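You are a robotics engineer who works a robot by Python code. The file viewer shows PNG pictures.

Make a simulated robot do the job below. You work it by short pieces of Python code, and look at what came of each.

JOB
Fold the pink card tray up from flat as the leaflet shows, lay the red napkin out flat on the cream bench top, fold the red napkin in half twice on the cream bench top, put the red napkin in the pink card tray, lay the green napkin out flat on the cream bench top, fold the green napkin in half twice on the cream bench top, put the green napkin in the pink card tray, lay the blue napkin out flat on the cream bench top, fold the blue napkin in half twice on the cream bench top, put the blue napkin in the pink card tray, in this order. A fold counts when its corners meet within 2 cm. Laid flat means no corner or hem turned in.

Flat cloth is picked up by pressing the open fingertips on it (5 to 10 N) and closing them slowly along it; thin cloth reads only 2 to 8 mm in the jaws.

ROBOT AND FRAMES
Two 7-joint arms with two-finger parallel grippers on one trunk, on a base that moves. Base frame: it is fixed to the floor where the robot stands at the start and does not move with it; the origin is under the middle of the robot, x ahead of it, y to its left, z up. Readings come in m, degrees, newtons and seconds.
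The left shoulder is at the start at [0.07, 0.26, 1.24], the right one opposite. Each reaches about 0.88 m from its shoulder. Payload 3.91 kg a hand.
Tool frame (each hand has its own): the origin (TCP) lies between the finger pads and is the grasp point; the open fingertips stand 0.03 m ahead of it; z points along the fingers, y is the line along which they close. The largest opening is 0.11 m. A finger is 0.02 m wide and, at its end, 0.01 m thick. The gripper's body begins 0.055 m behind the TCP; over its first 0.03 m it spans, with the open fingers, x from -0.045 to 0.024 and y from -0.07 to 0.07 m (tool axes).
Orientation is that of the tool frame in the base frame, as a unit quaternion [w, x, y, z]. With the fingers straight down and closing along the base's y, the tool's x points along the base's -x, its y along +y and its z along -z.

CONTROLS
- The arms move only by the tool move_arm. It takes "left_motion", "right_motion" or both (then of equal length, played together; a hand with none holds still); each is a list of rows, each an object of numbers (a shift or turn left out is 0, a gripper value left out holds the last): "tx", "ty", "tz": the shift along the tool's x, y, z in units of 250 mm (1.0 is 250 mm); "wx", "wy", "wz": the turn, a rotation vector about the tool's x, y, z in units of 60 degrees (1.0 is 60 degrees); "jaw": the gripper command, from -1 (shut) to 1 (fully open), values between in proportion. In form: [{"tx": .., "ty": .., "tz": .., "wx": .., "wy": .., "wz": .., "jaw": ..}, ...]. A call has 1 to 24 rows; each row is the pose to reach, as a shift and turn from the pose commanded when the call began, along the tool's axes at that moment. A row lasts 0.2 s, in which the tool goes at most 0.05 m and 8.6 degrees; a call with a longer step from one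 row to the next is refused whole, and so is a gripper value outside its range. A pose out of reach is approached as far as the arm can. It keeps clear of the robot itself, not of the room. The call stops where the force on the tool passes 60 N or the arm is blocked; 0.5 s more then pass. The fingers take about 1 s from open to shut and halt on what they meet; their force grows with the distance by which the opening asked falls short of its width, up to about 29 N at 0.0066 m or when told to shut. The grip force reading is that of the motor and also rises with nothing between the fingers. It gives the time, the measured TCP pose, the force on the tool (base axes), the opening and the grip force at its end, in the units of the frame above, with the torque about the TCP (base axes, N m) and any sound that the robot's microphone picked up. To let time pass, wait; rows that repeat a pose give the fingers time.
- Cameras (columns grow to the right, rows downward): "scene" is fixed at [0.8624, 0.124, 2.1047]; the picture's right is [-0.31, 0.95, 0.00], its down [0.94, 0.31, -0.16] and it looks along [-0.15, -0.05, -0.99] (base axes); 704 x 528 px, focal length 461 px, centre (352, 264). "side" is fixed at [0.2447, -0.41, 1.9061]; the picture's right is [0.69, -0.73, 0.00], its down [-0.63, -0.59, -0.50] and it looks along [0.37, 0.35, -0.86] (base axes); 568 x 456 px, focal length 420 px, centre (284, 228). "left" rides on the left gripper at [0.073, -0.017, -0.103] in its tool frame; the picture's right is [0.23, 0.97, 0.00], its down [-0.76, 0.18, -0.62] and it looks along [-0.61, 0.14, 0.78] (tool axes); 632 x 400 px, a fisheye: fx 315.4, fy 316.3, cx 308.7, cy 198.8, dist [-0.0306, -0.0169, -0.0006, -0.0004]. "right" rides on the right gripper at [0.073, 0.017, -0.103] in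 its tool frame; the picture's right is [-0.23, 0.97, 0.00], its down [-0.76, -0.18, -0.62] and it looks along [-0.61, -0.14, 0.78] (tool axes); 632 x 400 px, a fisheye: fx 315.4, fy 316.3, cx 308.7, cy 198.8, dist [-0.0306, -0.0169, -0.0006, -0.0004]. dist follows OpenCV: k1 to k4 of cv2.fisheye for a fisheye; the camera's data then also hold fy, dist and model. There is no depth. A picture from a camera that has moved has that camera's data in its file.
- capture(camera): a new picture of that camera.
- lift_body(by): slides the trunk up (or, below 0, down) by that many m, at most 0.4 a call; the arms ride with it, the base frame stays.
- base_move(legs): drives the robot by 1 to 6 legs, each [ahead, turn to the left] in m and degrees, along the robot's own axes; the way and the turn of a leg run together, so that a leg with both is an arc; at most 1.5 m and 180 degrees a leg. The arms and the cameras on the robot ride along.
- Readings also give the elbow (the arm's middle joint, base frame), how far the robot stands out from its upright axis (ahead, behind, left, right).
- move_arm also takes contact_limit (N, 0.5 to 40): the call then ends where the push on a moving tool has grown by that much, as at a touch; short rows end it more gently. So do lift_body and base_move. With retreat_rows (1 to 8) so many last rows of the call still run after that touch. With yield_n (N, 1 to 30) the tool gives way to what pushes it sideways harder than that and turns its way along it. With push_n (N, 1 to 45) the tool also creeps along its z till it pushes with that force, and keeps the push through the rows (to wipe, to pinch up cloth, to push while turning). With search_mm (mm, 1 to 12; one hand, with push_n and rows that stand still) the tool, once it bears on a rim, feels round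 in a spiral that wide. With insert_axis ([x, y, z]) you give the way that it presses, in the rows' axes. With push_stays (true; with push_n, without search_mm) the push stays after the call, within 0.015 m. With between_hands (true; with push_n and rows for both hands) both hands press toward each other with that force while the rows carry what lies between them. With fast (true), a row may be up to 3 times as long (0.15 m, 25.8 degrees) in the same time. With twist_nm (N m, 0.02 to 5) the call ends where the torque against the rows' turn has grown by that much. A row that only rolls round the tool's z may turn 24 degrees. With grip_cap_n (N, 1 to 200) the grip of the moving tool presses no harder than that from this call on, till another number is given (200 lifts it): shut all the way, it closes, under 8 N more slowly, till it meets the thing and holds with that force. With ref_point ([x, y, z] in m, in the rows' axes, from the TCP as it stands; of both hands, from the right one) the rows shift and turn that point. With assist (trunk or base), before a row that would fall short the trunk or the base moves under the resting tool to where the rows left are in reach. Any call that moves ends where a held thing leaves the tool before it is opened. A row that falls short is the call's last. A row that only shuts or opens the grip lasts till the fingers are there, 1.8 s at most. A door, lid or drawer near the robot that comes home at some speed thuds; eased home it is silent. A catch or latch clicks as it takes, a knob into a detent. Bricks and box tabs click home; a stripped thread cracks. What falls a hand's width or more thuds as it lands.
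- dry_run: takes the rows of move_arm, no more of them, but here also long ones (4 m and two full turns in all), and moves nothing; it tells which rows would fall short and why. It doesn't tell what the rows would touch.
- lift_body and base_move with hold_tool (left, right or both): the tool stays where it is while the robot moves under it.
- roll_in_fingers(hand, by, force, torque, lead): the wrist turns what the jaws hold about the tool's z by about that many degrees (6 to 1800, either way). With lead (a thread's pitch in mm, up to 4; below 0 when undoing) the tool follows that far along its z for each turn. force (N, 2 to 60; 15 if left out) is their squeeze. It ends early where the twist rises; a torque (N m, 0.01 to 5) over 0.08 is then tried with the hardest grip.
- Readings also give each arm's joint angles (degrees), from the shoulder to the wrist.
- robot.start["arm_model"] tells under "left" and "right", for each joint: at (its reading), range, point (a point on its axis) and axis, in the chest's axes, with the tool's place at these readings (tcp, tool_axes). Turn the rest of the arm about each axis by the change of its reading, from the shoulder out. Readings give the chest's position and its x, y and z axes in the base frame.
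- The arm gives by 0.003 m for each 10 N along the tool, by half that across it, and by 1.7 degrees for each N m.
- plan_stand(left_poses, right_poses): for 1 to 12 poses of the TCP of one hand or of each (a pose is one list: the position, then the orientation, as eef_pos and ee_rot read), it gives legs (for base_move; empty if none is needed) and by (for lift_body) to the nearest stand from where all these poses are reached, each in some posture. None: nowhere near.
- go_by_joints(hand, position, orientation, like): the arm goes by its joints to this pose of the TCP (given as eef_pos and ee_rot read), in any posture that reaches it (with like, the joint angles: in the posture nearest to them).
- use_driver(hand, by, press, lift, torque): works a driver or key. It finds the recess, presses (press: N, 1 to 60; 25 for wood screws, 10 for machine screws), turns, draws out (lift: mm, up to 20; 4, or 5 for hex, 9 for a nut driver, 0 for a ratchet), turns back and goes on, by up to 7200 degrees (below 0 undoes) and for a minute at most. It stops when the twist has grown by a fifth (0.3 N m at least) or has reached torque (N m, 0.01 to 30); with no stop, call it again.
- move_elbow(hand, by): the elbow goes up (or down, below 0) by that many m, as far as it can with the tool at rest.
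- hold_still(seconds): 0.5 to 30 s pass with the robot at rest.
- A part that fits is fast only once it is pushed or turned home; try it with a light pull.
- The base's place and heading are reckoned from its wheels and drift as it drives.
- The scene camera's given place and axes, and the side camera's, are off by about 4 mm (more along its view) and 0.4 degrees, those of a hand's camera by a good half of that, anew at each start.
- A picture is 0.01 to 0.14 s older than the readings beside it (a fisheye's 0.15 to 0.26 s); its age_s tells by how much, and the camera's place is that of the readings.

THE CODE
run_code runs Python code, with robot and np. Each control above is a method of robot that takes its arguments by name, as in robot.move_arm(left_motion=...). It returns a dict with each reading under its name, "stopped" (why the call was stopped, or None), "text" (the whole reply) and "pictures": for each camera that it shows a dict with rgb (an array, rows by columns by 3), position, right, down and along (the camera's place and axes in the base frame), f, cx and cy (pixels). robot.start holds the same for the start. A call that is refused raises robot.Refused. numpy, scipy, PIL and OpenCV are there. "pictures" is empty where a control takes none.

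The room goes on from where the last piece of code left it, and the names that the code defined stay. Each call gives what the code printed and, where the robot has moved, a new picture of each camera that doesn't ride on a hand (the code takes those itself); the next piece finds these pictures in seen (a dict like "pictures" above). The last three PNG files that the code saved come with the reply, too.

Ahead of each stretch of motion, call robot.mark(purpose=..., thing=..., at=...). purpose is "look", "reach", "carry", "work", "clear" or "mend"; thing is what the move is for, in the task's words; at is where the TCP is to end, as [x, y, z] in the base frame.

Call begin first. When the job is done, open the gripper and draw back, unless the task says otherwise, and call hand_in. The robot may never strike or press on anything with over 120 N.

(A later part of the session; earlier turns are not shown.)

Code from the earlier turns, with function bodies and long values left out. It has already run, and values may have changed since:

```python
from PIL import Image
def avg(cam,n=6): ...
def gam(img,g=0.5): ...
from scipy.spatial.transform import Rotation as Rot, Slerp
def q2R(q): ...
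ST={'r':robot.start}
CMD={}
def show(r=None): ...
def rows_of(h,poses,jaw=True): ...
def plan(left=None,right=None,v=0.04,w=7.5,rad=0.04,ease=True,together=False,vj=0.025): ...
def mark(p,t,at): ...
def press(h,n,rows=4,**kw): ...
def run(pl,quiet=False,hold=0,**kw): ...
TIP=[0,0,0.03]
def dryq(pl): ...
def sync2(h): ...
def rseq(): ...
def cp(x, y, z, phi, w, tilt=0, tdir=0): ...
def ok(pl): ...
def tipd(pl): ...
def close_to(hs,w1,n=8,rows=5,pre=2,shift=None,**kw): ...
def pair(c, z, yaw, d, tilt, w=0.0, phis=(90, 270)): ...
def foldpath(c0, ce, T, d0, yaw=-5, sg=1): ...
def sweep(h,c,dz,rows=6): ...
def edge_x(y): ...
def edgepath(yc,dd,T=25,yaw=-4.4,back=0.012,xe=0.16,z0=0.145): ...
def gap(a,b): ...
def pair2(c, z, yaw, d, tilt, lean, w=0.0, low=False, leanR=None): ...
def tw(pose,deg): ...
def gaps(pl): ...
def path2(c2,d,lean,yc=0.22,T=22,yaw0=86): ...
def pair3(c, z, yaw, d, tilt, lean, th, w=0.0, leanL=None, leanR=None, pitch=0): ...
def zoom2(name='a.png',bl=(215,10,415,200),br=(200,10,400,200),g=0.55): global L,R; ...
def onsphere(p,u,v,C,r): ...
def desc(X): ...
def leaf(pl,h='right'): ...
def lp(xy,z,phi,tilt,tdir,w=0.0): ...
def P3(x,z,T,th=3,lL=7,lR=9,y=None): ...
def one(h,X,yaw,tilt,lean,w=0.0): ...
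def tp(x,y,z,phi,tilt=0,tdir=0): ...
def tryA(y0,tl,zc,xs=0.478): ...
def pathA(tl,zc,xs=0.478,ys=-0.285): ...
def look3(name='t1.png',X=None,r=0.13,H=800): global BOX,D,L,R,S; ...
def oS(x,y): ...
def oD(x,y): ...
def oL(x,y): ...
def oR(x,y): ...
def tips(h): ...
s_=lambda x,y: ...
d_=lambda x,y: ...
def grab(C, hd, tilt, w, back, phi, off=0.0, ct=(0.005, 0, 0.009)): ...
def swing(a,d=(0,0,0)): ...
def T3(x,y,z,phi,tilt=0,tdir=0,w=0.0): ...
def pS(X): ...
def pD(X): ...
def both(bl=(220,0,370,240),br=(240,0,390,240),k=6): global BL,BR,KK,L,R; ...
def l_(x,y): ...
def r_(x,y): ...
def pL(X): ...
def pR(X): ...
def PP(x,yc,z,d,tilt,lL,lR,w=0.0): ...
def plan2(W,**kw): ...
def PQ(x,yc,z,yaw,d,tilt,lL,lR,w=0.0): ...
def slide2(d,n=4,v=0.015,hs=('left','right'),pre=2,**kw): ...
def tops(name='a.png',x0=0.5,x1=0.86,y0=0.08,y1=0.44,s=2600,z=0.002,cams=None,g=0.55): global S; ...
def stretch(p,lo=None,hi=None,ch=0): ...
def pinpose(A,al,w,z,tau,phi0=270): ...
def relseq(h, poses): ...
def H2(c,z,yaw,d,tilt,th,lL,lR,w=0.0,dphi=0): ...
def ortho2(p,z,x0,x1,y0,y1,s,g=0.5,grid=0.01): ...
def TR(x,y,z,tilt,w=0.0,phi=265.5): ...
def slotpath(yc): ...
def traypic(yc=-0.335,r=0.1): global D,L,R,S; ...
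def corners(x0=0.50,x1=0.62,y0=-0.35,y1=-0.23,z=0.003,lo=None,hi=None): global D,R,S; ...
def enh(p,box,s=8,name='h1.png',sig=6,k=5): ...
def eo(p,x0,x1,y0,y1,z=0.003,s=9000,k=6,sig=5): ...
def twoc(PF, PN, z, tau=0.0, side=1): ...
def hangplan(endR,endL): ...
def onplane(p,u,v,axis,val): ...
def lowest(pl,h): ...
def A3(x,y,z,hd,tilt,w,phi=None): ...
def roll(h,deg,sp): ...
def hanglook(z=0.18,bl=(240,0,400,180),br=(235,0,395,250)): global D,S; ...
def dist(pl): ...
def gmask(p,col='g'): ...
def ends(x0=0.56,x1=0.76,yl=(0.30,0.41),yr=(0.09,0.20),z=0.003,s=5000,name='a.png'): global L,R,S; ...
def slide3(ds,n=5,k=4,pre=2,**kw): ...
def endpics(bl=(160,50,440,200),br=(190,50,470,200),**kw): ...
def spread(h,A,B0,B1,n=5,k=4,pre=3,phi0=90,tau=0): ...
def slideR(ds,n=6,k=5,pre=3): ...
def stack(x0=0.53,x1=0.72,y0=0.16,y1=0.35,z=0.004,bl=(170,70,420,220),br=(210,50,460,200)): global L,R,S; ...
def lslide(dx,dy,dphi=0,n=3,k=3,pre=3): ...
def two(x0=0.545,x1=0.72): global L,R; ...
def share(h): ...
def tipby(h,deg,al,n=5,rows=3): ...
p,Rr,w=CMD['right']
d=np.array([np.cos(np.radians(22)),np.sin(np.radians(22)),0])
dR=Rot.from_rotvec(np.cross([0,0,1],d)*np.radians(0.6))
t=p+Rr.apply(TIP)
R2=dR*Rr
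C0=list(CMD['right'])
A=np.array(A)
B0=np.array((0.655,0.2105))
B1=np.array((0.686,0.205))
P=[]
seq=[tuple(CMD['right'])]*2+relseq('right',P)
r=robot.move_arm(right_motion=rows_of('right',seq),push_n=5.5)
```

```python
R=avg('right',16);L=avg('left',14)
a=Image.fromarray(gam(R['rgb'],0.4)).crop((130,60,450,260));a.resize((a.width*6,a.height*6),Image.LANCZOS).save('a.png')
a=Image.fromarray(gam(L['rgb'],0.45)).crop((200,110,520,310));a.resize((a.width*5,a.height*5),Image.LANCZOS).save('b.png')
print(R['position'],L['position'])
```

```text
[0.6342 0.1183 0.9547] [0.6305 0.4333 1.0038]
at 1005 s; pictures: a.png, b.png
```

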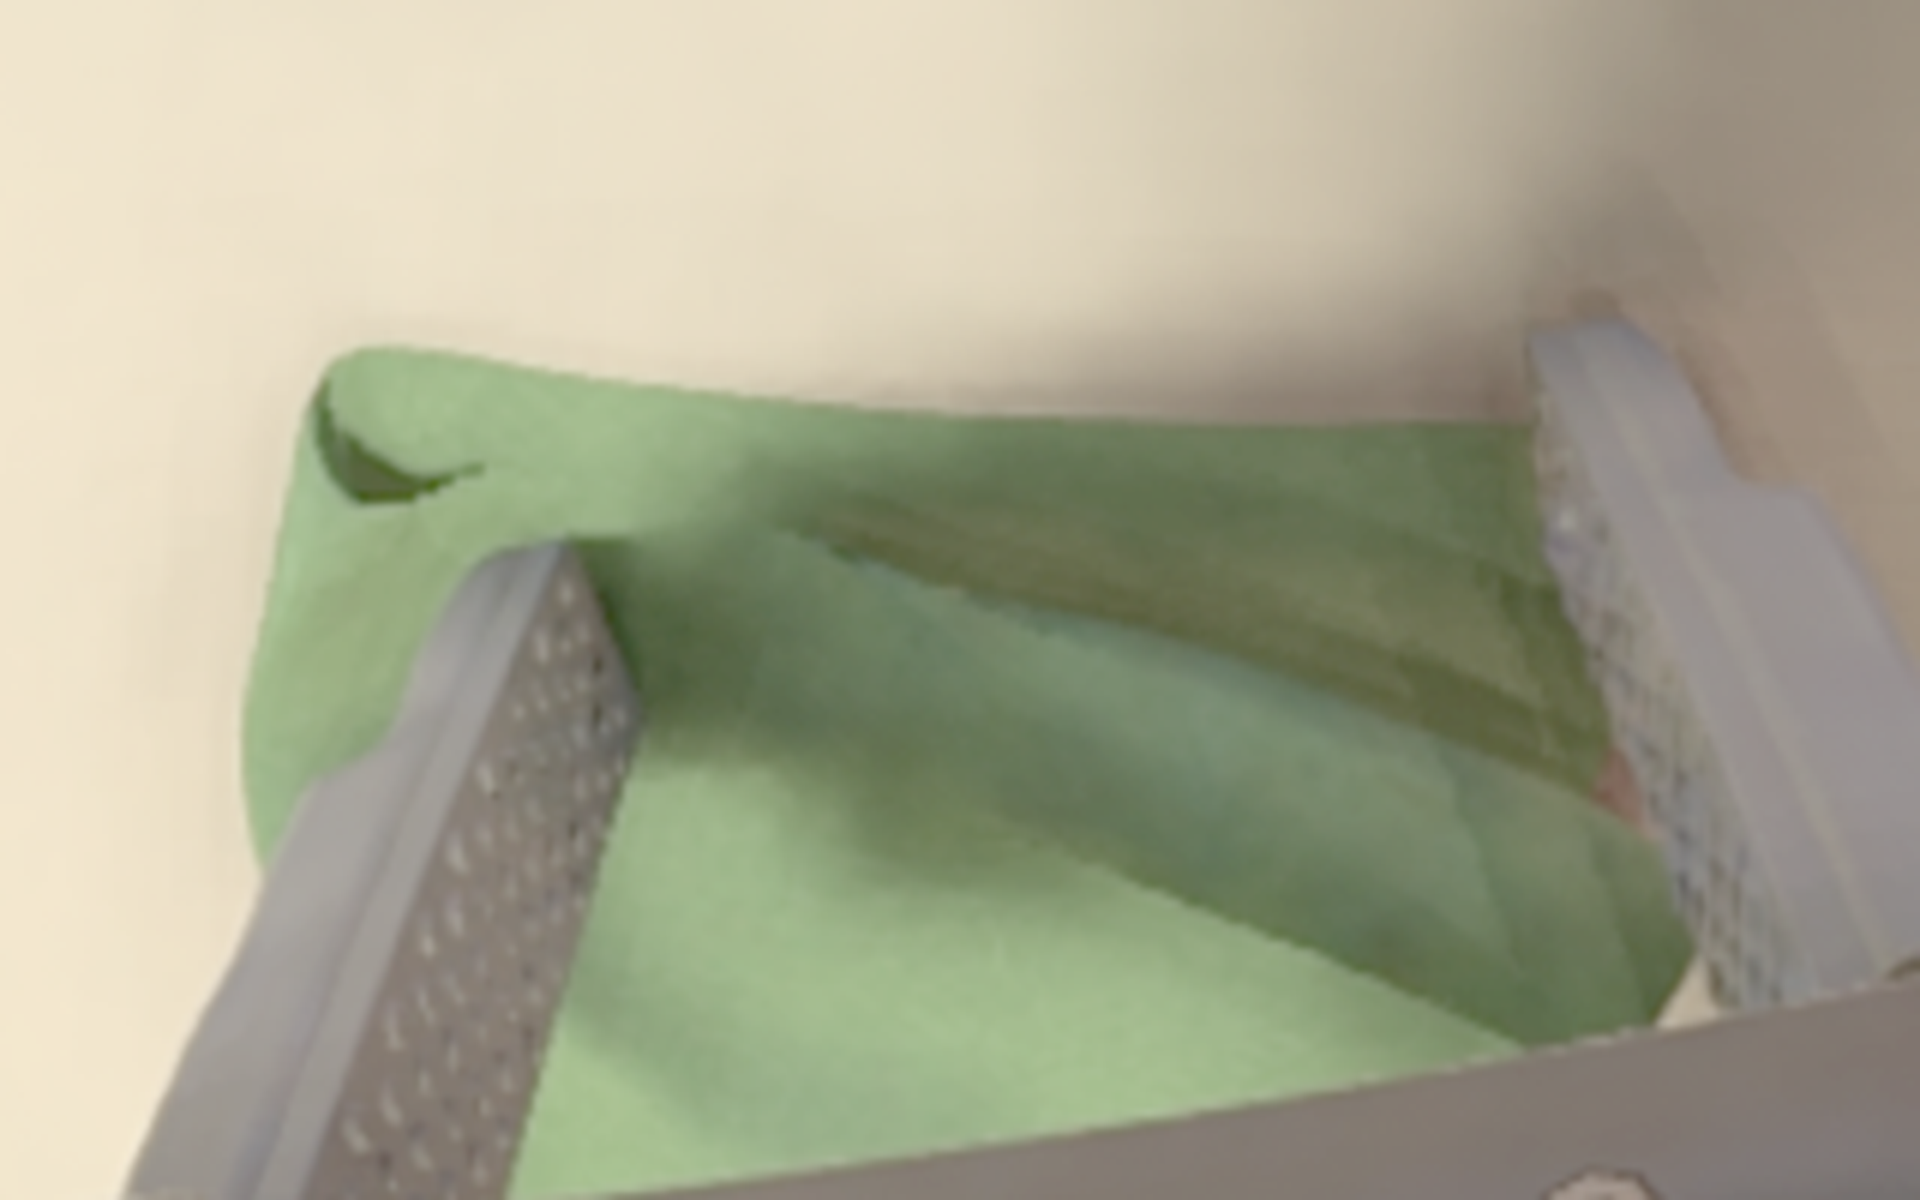

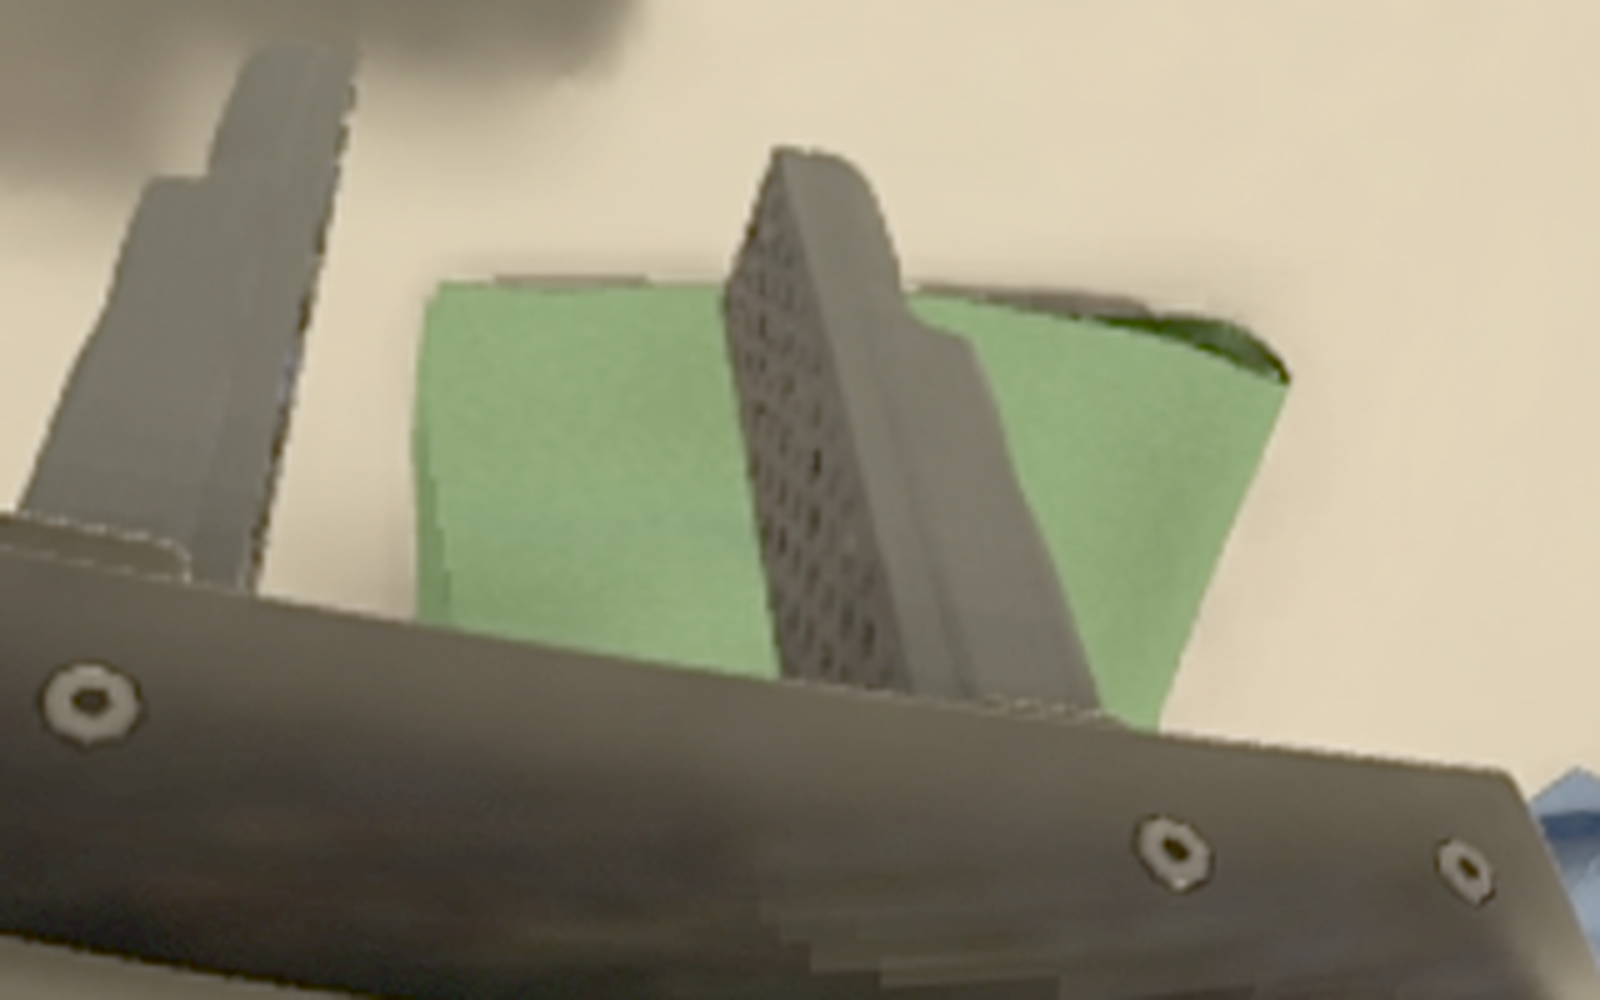

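```python
p,Rr,w=CMD['right']
W=[(p+[0,0,0.02],Rr,w),cp(0.64,0.15,0.06,274,0.06,10,90)]
pl=plan(right=W,v=0.025,rad=0.012);print(dryq(pl))
mark('clear','green napkin',W[-1][0]);run(pl)
stack(0.55,0.75,0.15,0.35,bl=(240,130,490,280),br=(180,120,430,270))
```

```text
every row is in reach
t 1007.1 stopped None {}
left [0.6218 0.3603 0.8997] z [ 0.003  0.002 -1.   ] phi 68.2 F [0.8, 0.2, 0.2] w 0.0396 g 0.1 
    q [77.2, 21.5, -119.5, 111.1, -61.7, -23.4, 51.8] el [0.6079, 0.5658, 1.2773]
right [0.6396 0.1462 0.9138] z [ 0.01   0.174 -0.985] phi -86.0 F [0.3, 1.0, 0.1] w 0.0603 g 0.0 
    q [71.0, 10.9, -110.5, 111.9, -64.1, -30.6, 105.4] el [0.7636, -0.0908, 1.2392]
at 1007 s; pictures: scene, side, a.png, h1.png, c.png
```

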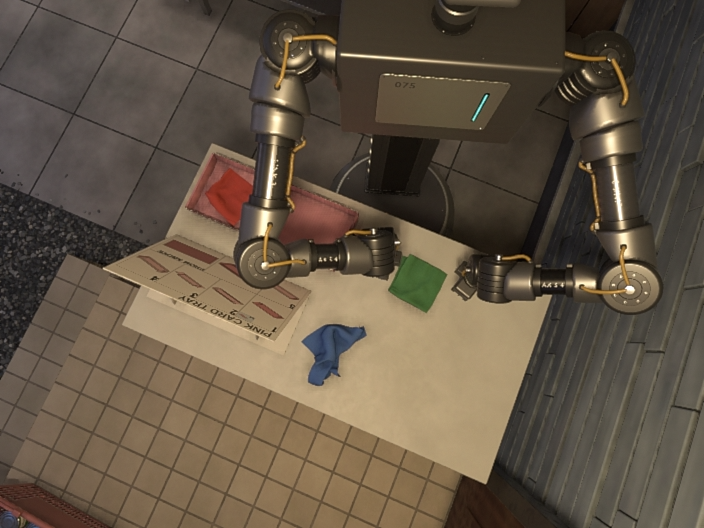

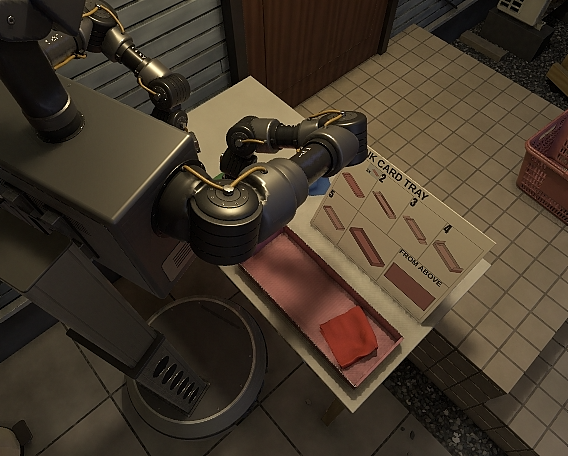

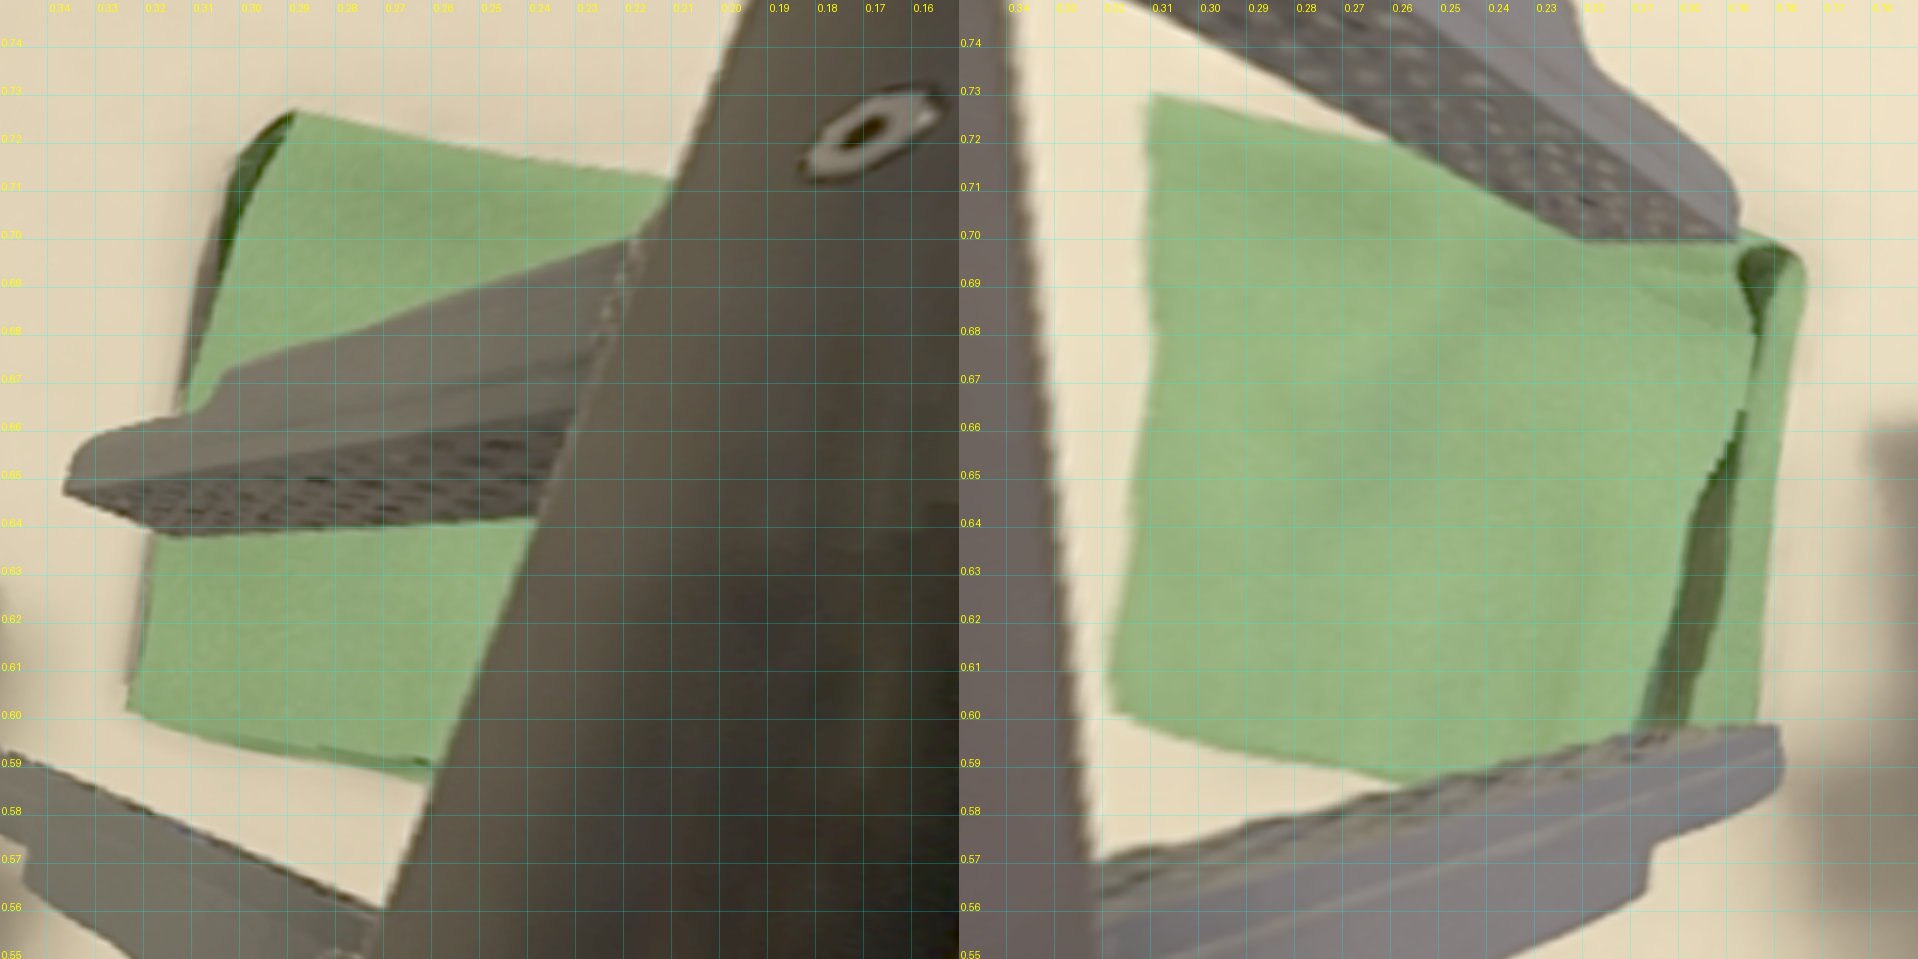

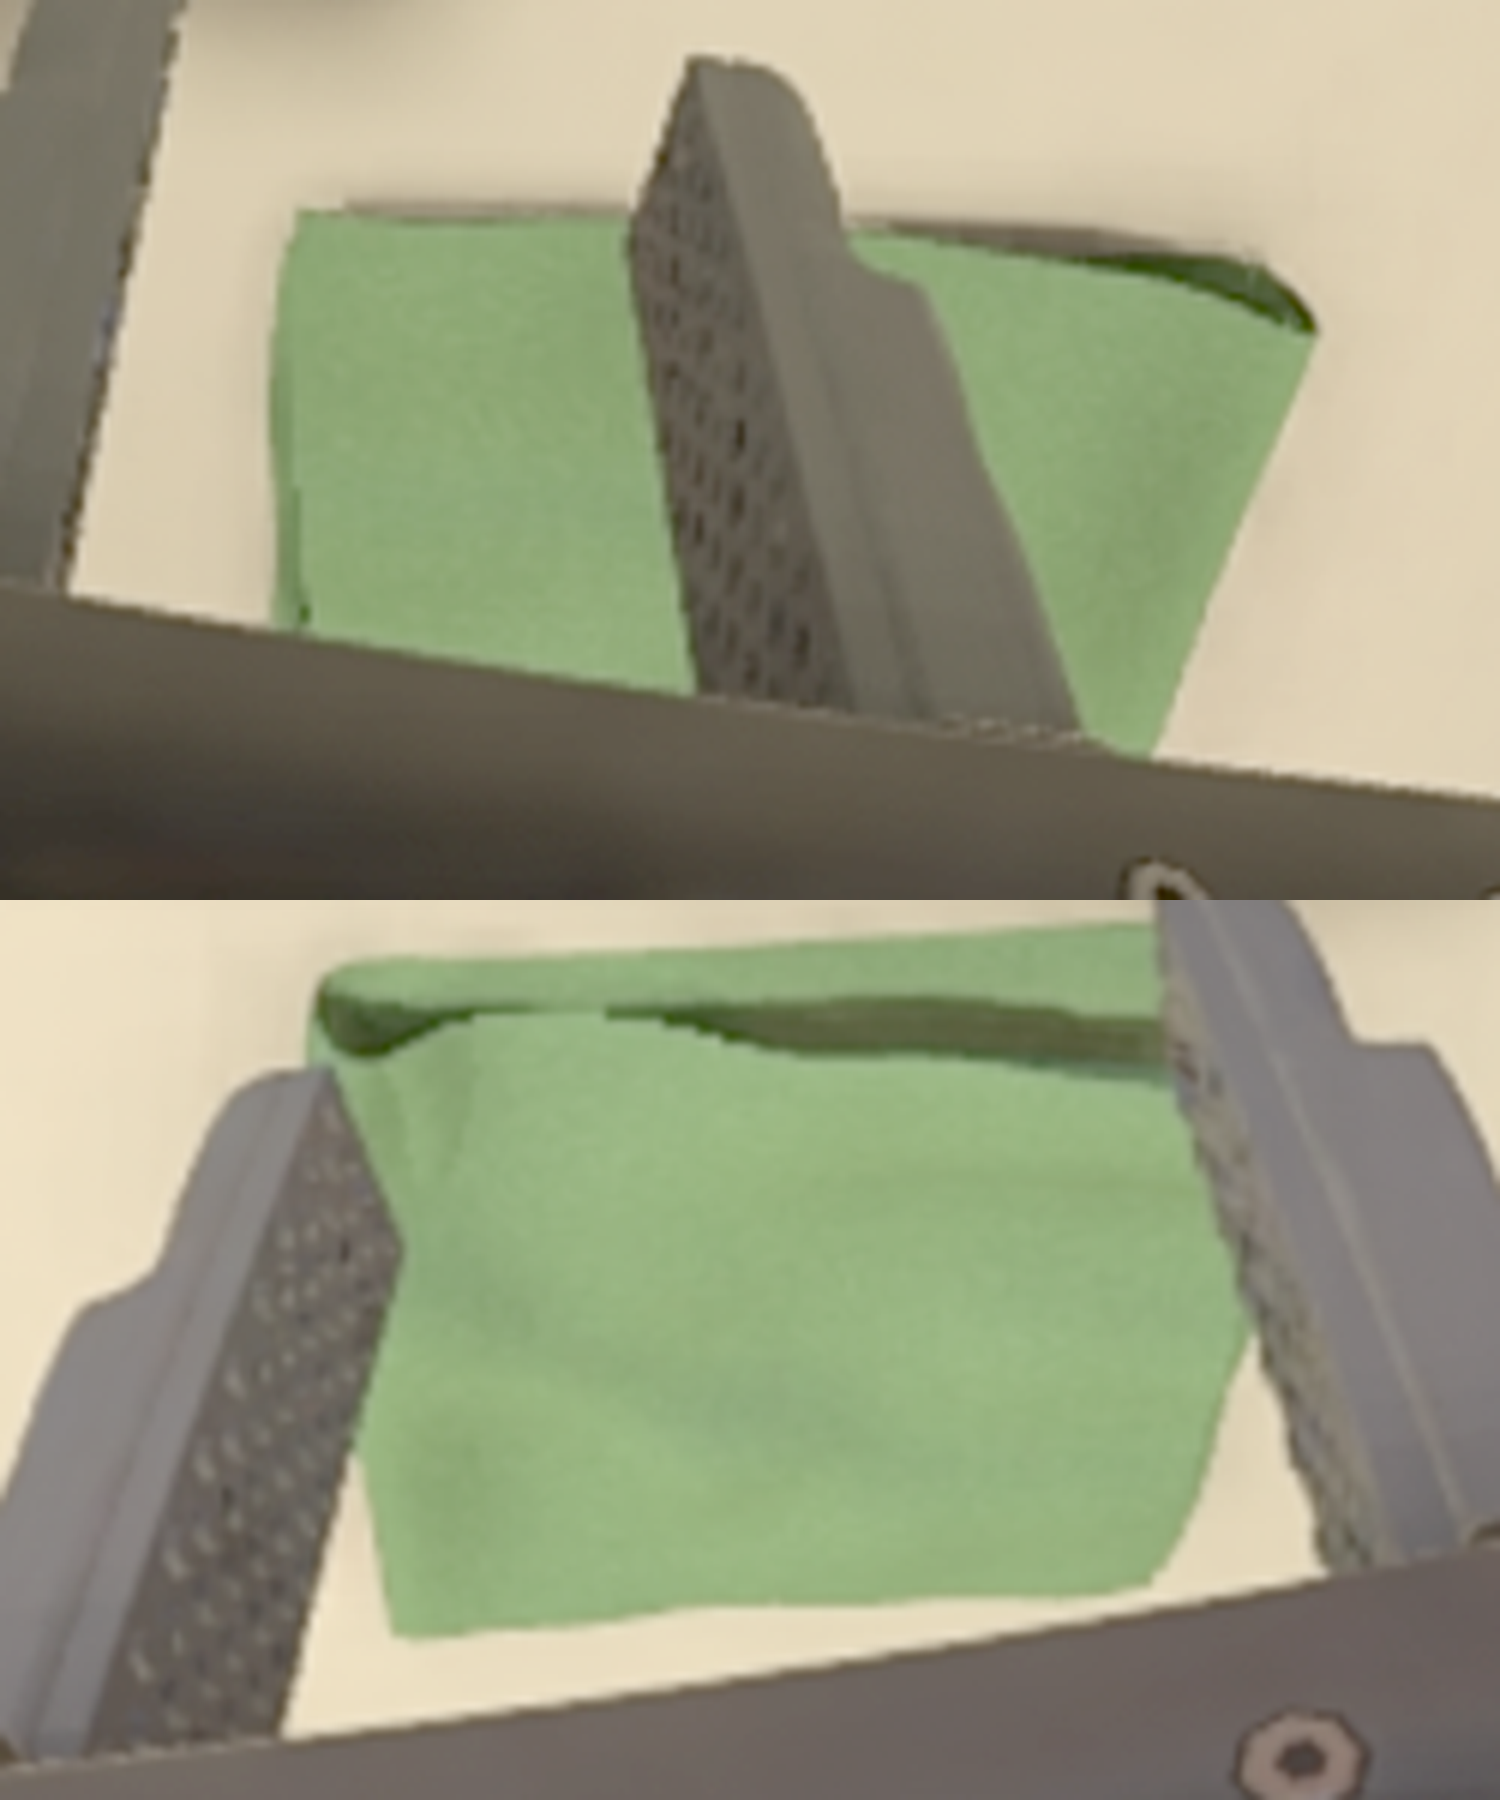

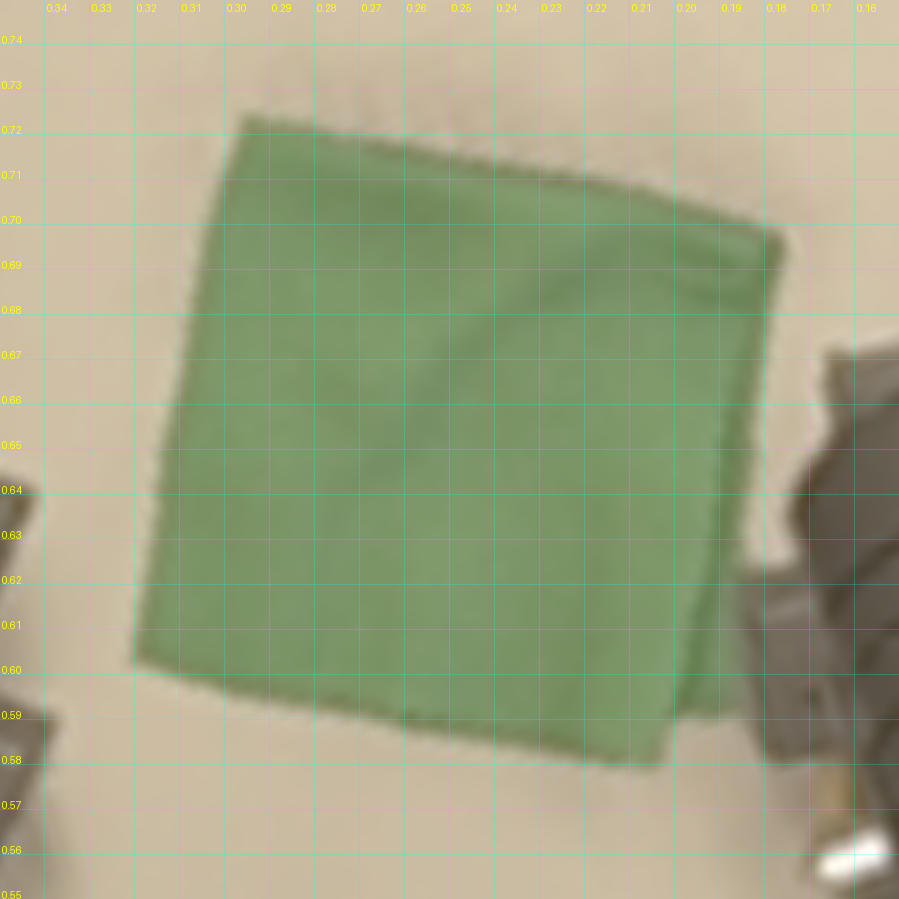

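```python
WL=[cp(0.616,0.335,0.025,78,0.004,1.5,78),cp(0.616,0.324,0.005,78,0.0,1.5,78)]
WR=[cp(0.624,0.172,0.025,266,0.03,1.5,-94),cp(0.6225,0.179,0.005,266,0.03,1.5,-94)]
pl=plan(left=WL,right=WR,v=0.025,rad=0.012,together=True);print(len(pl['left']),ok(pl),gaps(pl))
```

```text
5 True 0.034
at 1007 s; pictures: scene, side
```

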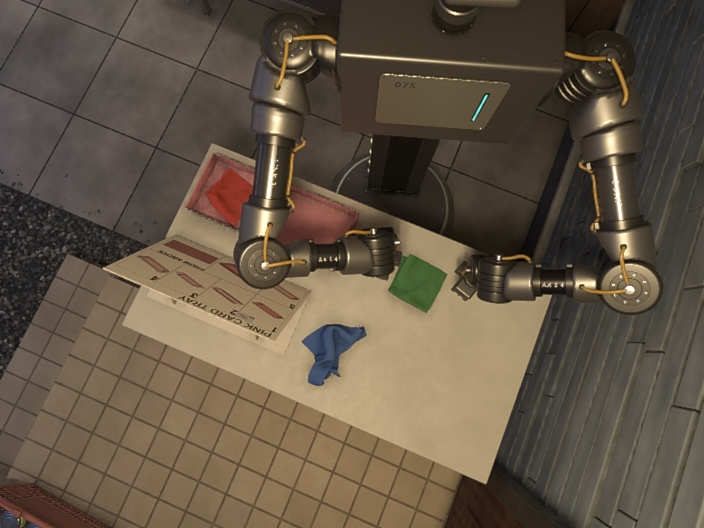

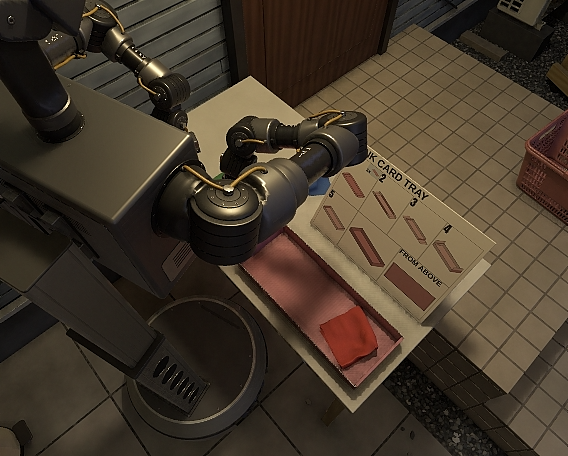

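```python
WL[1]=cp(0.616,0.324,0.005,78,0.004,1.5,78)
pl=plan(left=WL,right=WR,v=0.025,rad=0.012,together=True)
mark('mend','green napkin',WL[-1][0]);run(pl)
stack(0.55,0.75,0.15,0.35,bl=(190,50,440,200),br=(190,50,440,200))
```

```text
t 1008.6 stopped None {}
left [0.6154 0.3242 0.8553] z [ 0.004  0.034 -0.999] phi 78.1 F [-0.1, 0.1, -0.8] w 0.0035 g 0.1 
    q [70.3, 14.6, -119.4, 103.2, -62.0, -26.9, 62.1] el [0.6096, 0.5236, 1.2317]
right [0.6233 0.1802 0.8566] z [ 0.006 -0.03  -1.   ] phi -94.0 F [1.1, 0.3, -0.1] w 0.0304 g 0.0 
    q [66.0, -3.4, -114.1, 92.0, -70.2, -24.5, 113.9] el [0.7275, -0.0023, 1.2076]
at 1009 s; pictures: scene, side, a.png, h1.png, c.png
```

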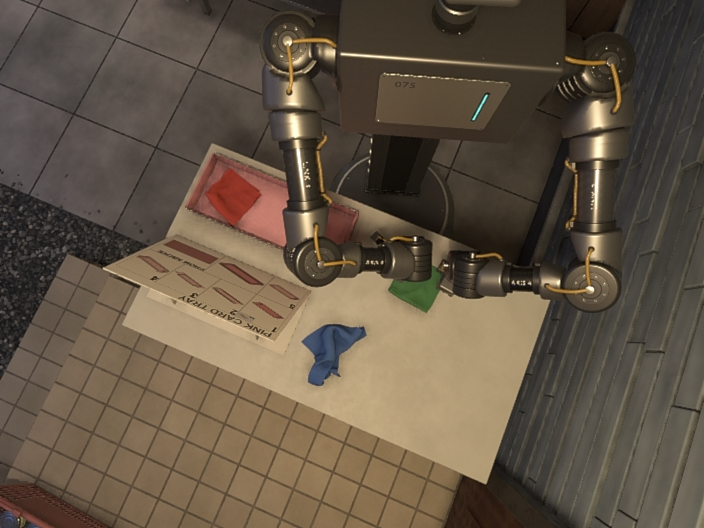

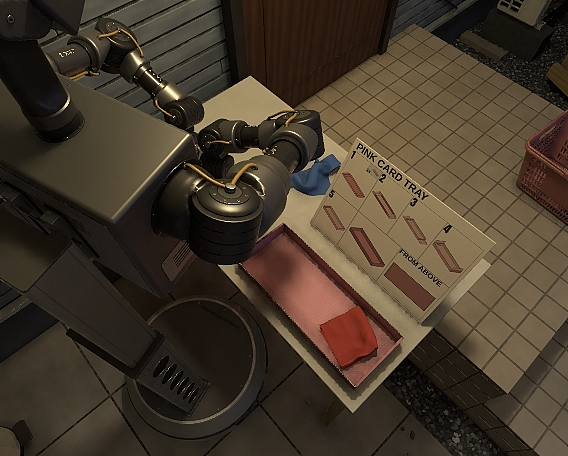

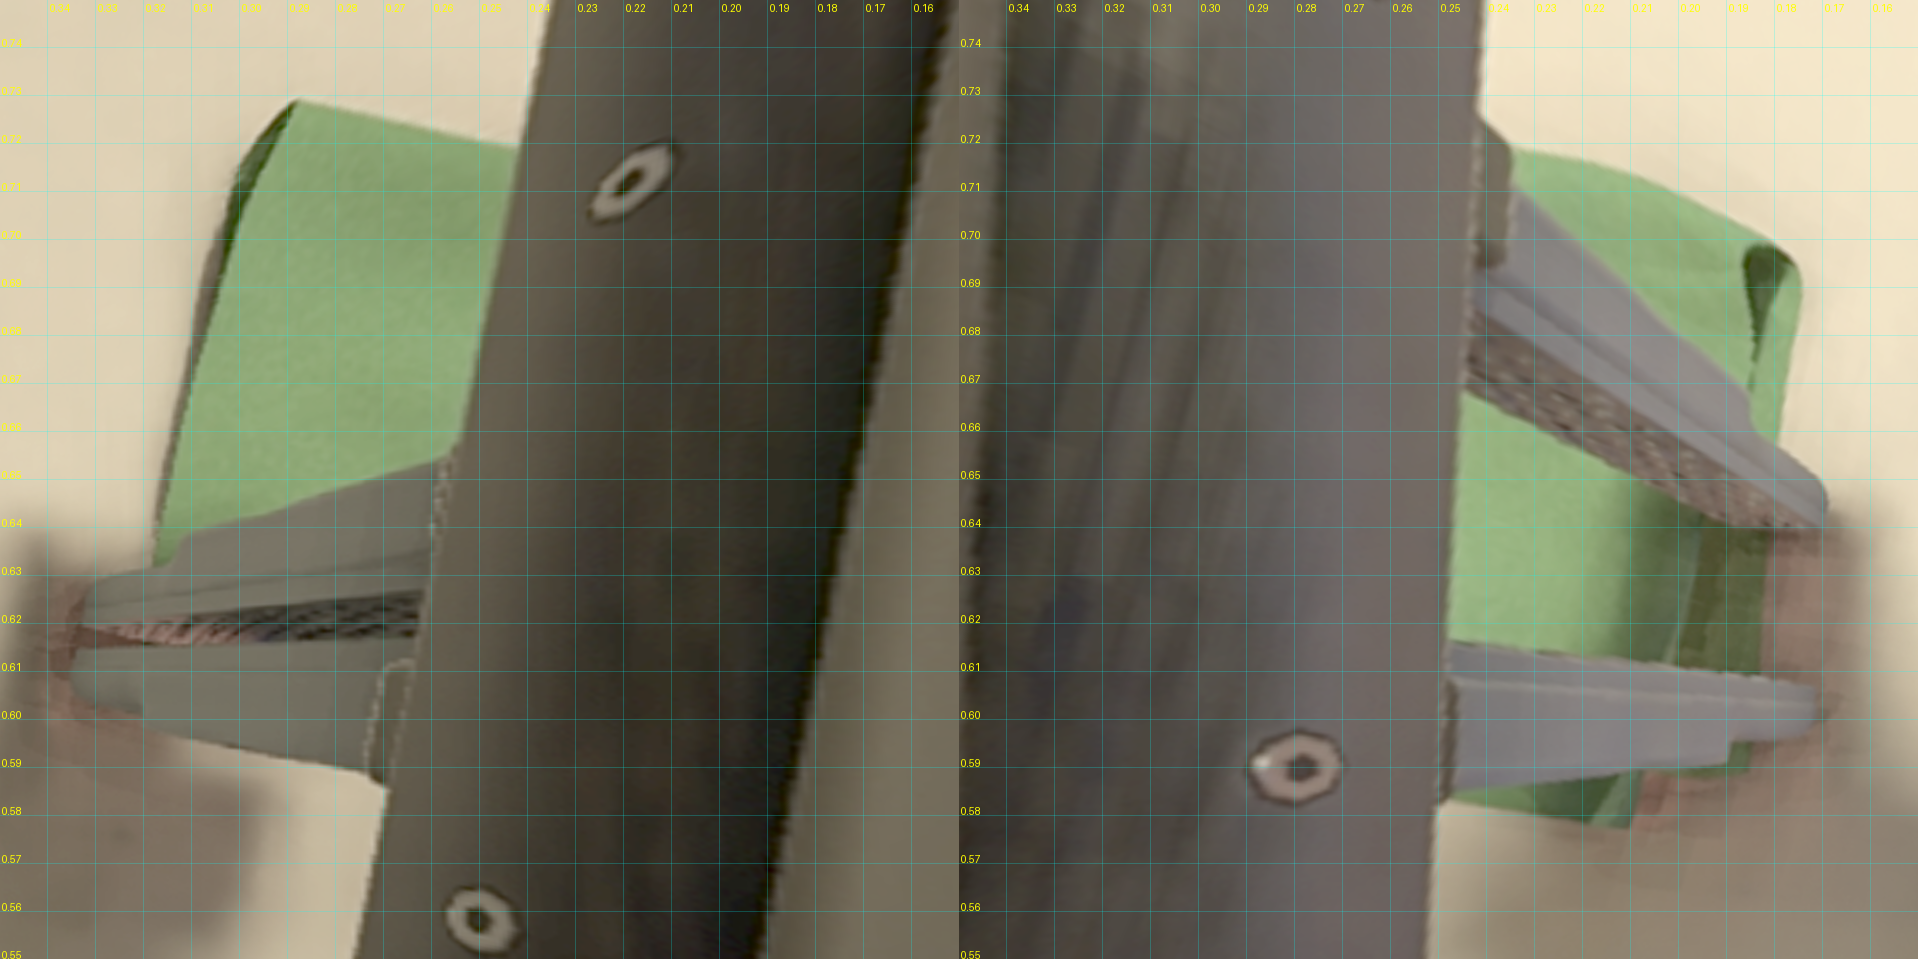

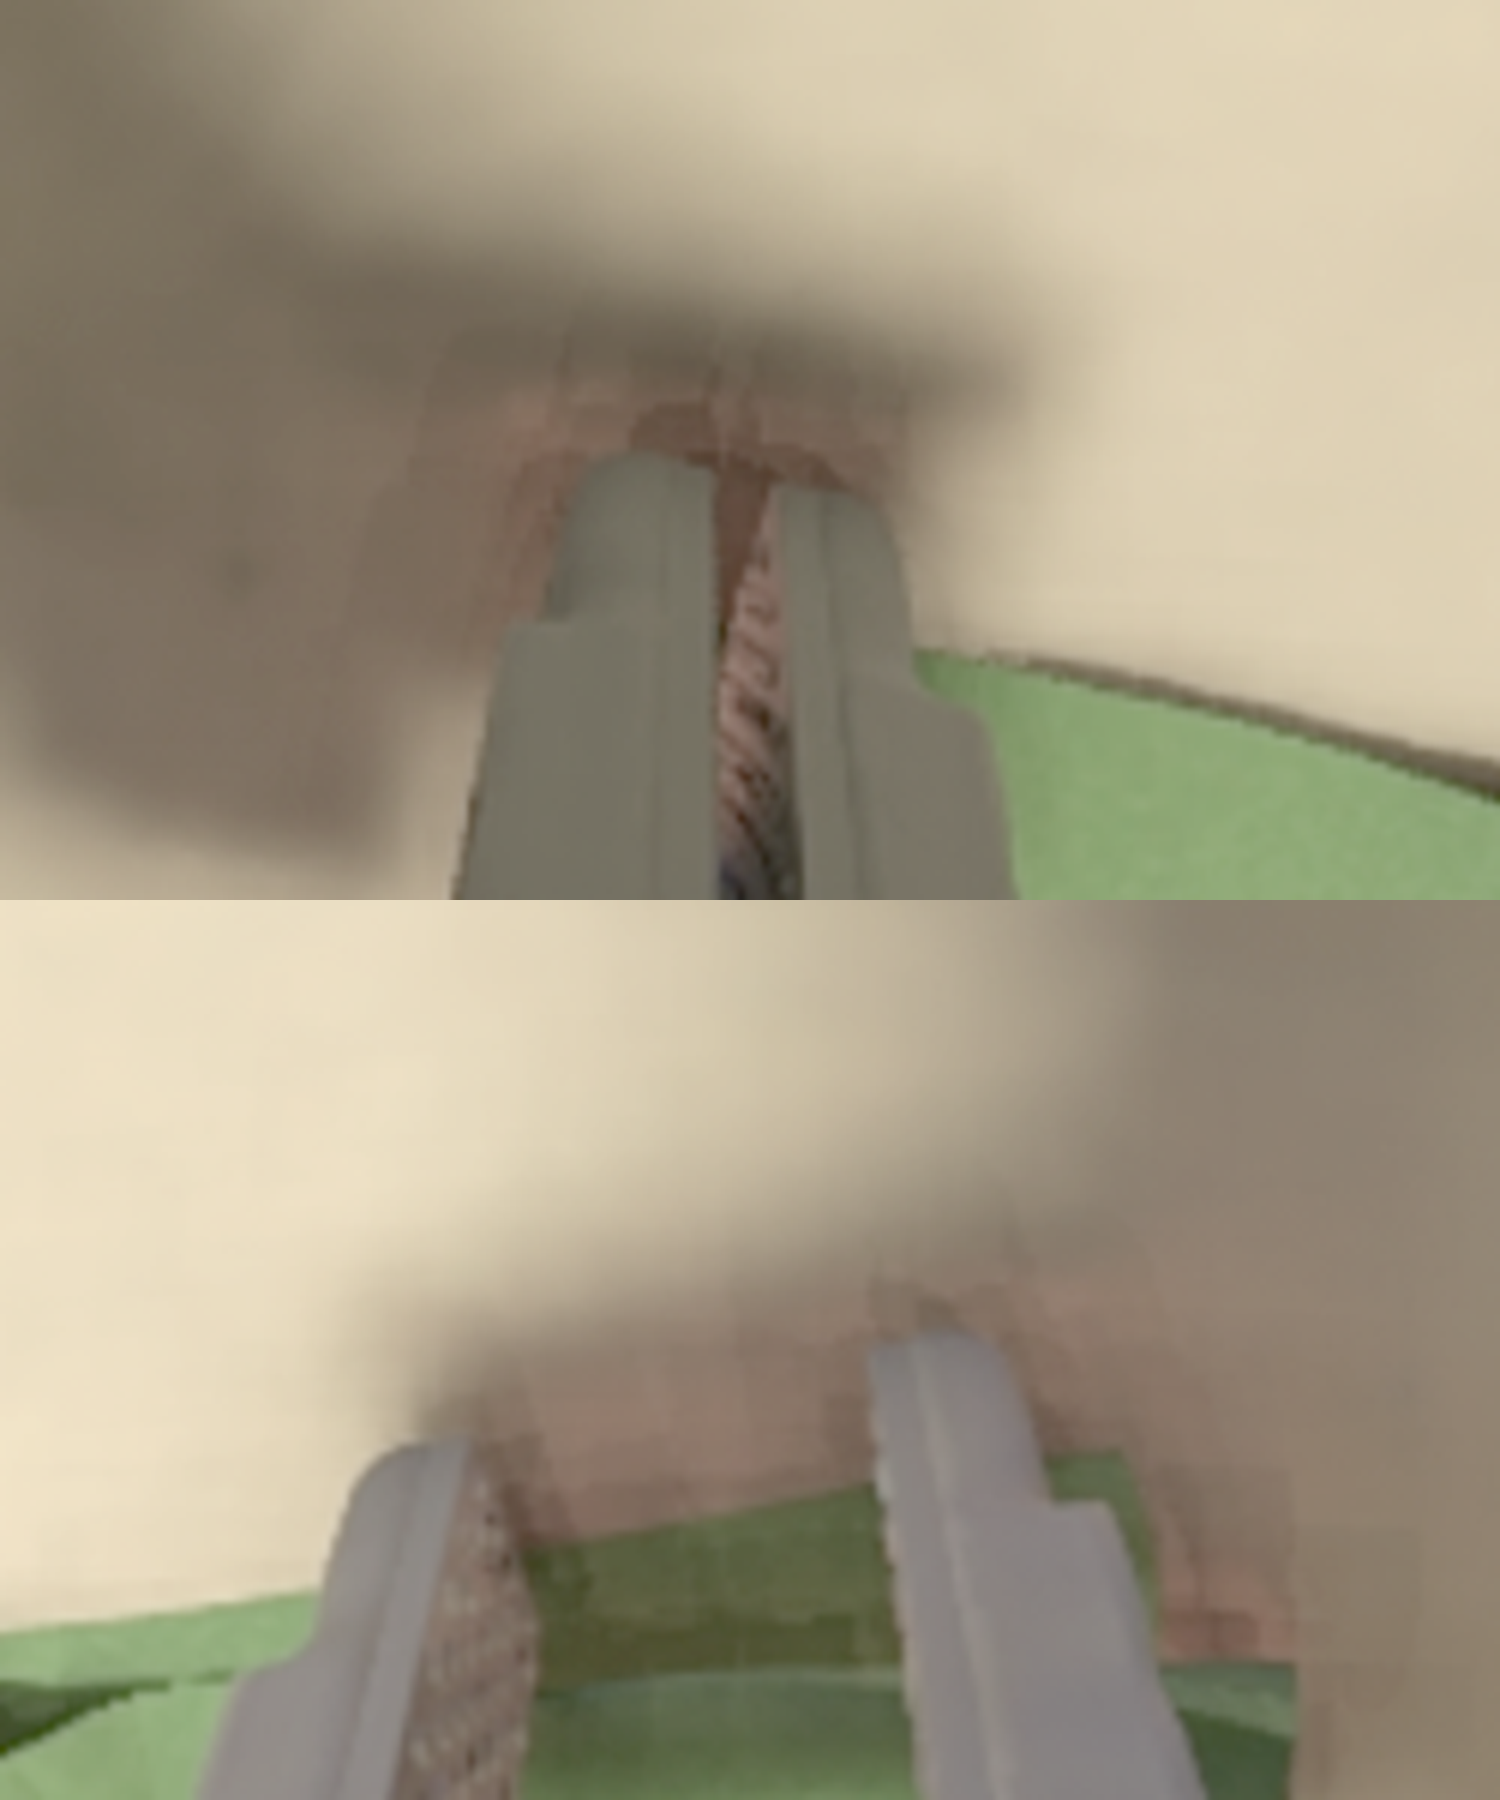

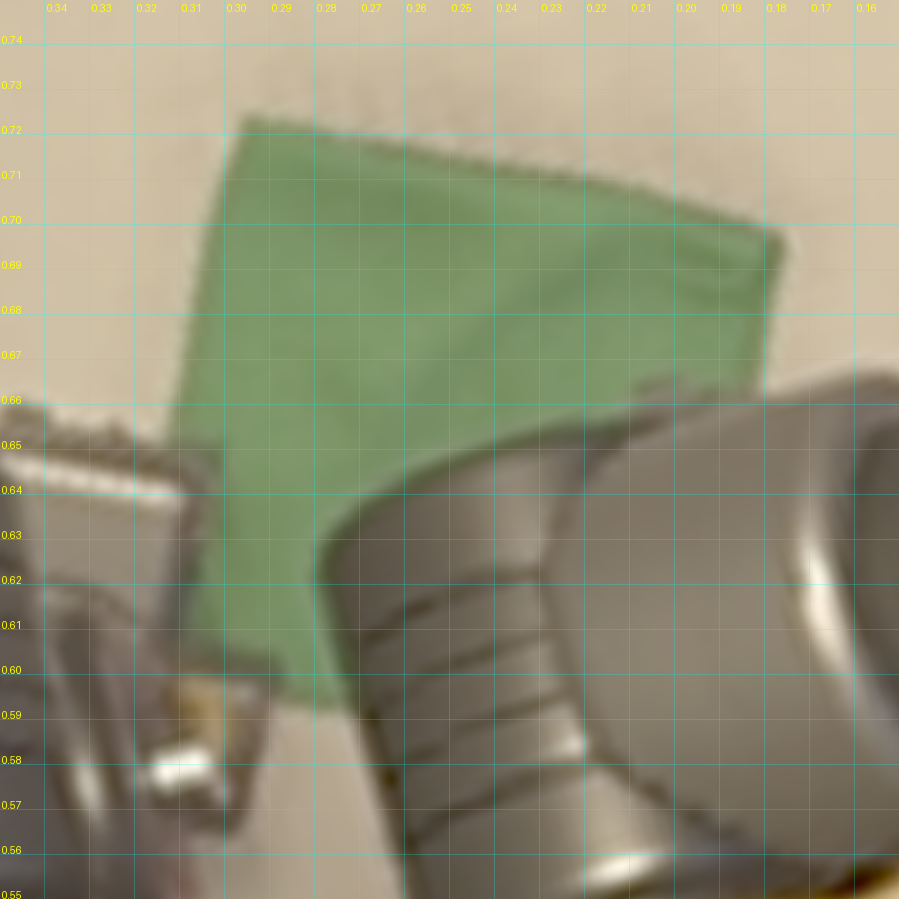

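```python
mark('mend','green napkin',CMD['left'][0]+[-0.001,-0.012,-0.004])
slideR({'left':(-0.001,-0.012,6),'right':(0,0,0)},n=4.5,k=5,pre=4)
show();share('left');share('right')
stack(0.55,0.75,0.15,0.35,bl=(190,50,440,200),br=(190,50,440,200))
```

```text
t 1010.7 stopped None {}
left [0.6152 0.3107 0.8514] z [ 0.007  0.034 -0.999] phi 84.2 F [-1.4, 2.0, 6.1] w 0.0035 g 0.1 
    q [69.0, 13.3, -118.2, 102.3, -63.3, -27.6, 68.7] el [0.6124, 0.5177, 1.223]
right [0.6232 0.1792 0.852 ] z [ 0.005 -0.028 -1.   ] phi -93.8 F [0.7, -1.2, 4.9] w 0.0303 g 0.1 
    q [65.5, -3.3, -114.3, 91.2, -69.4, -24.6, 112.8] el [0.7273, -0.0016, 1.2056]
left F [-1.4  2.   6.1] T [ 0.   -0.03  0.01] centre of push (tool x,y) -0.0097 0.0127 base [0.6271 0.3008 0.8211]
right F [ 0.7 -1.2  4.9] T [ 0.07  0.1  -0.02] centre of push (tool x,y) -0.0209 0.0266 base [0.5982 0.201  0.8212]
at 1011 s; pictures: scene, side, a.png, h1.png, c.png
```

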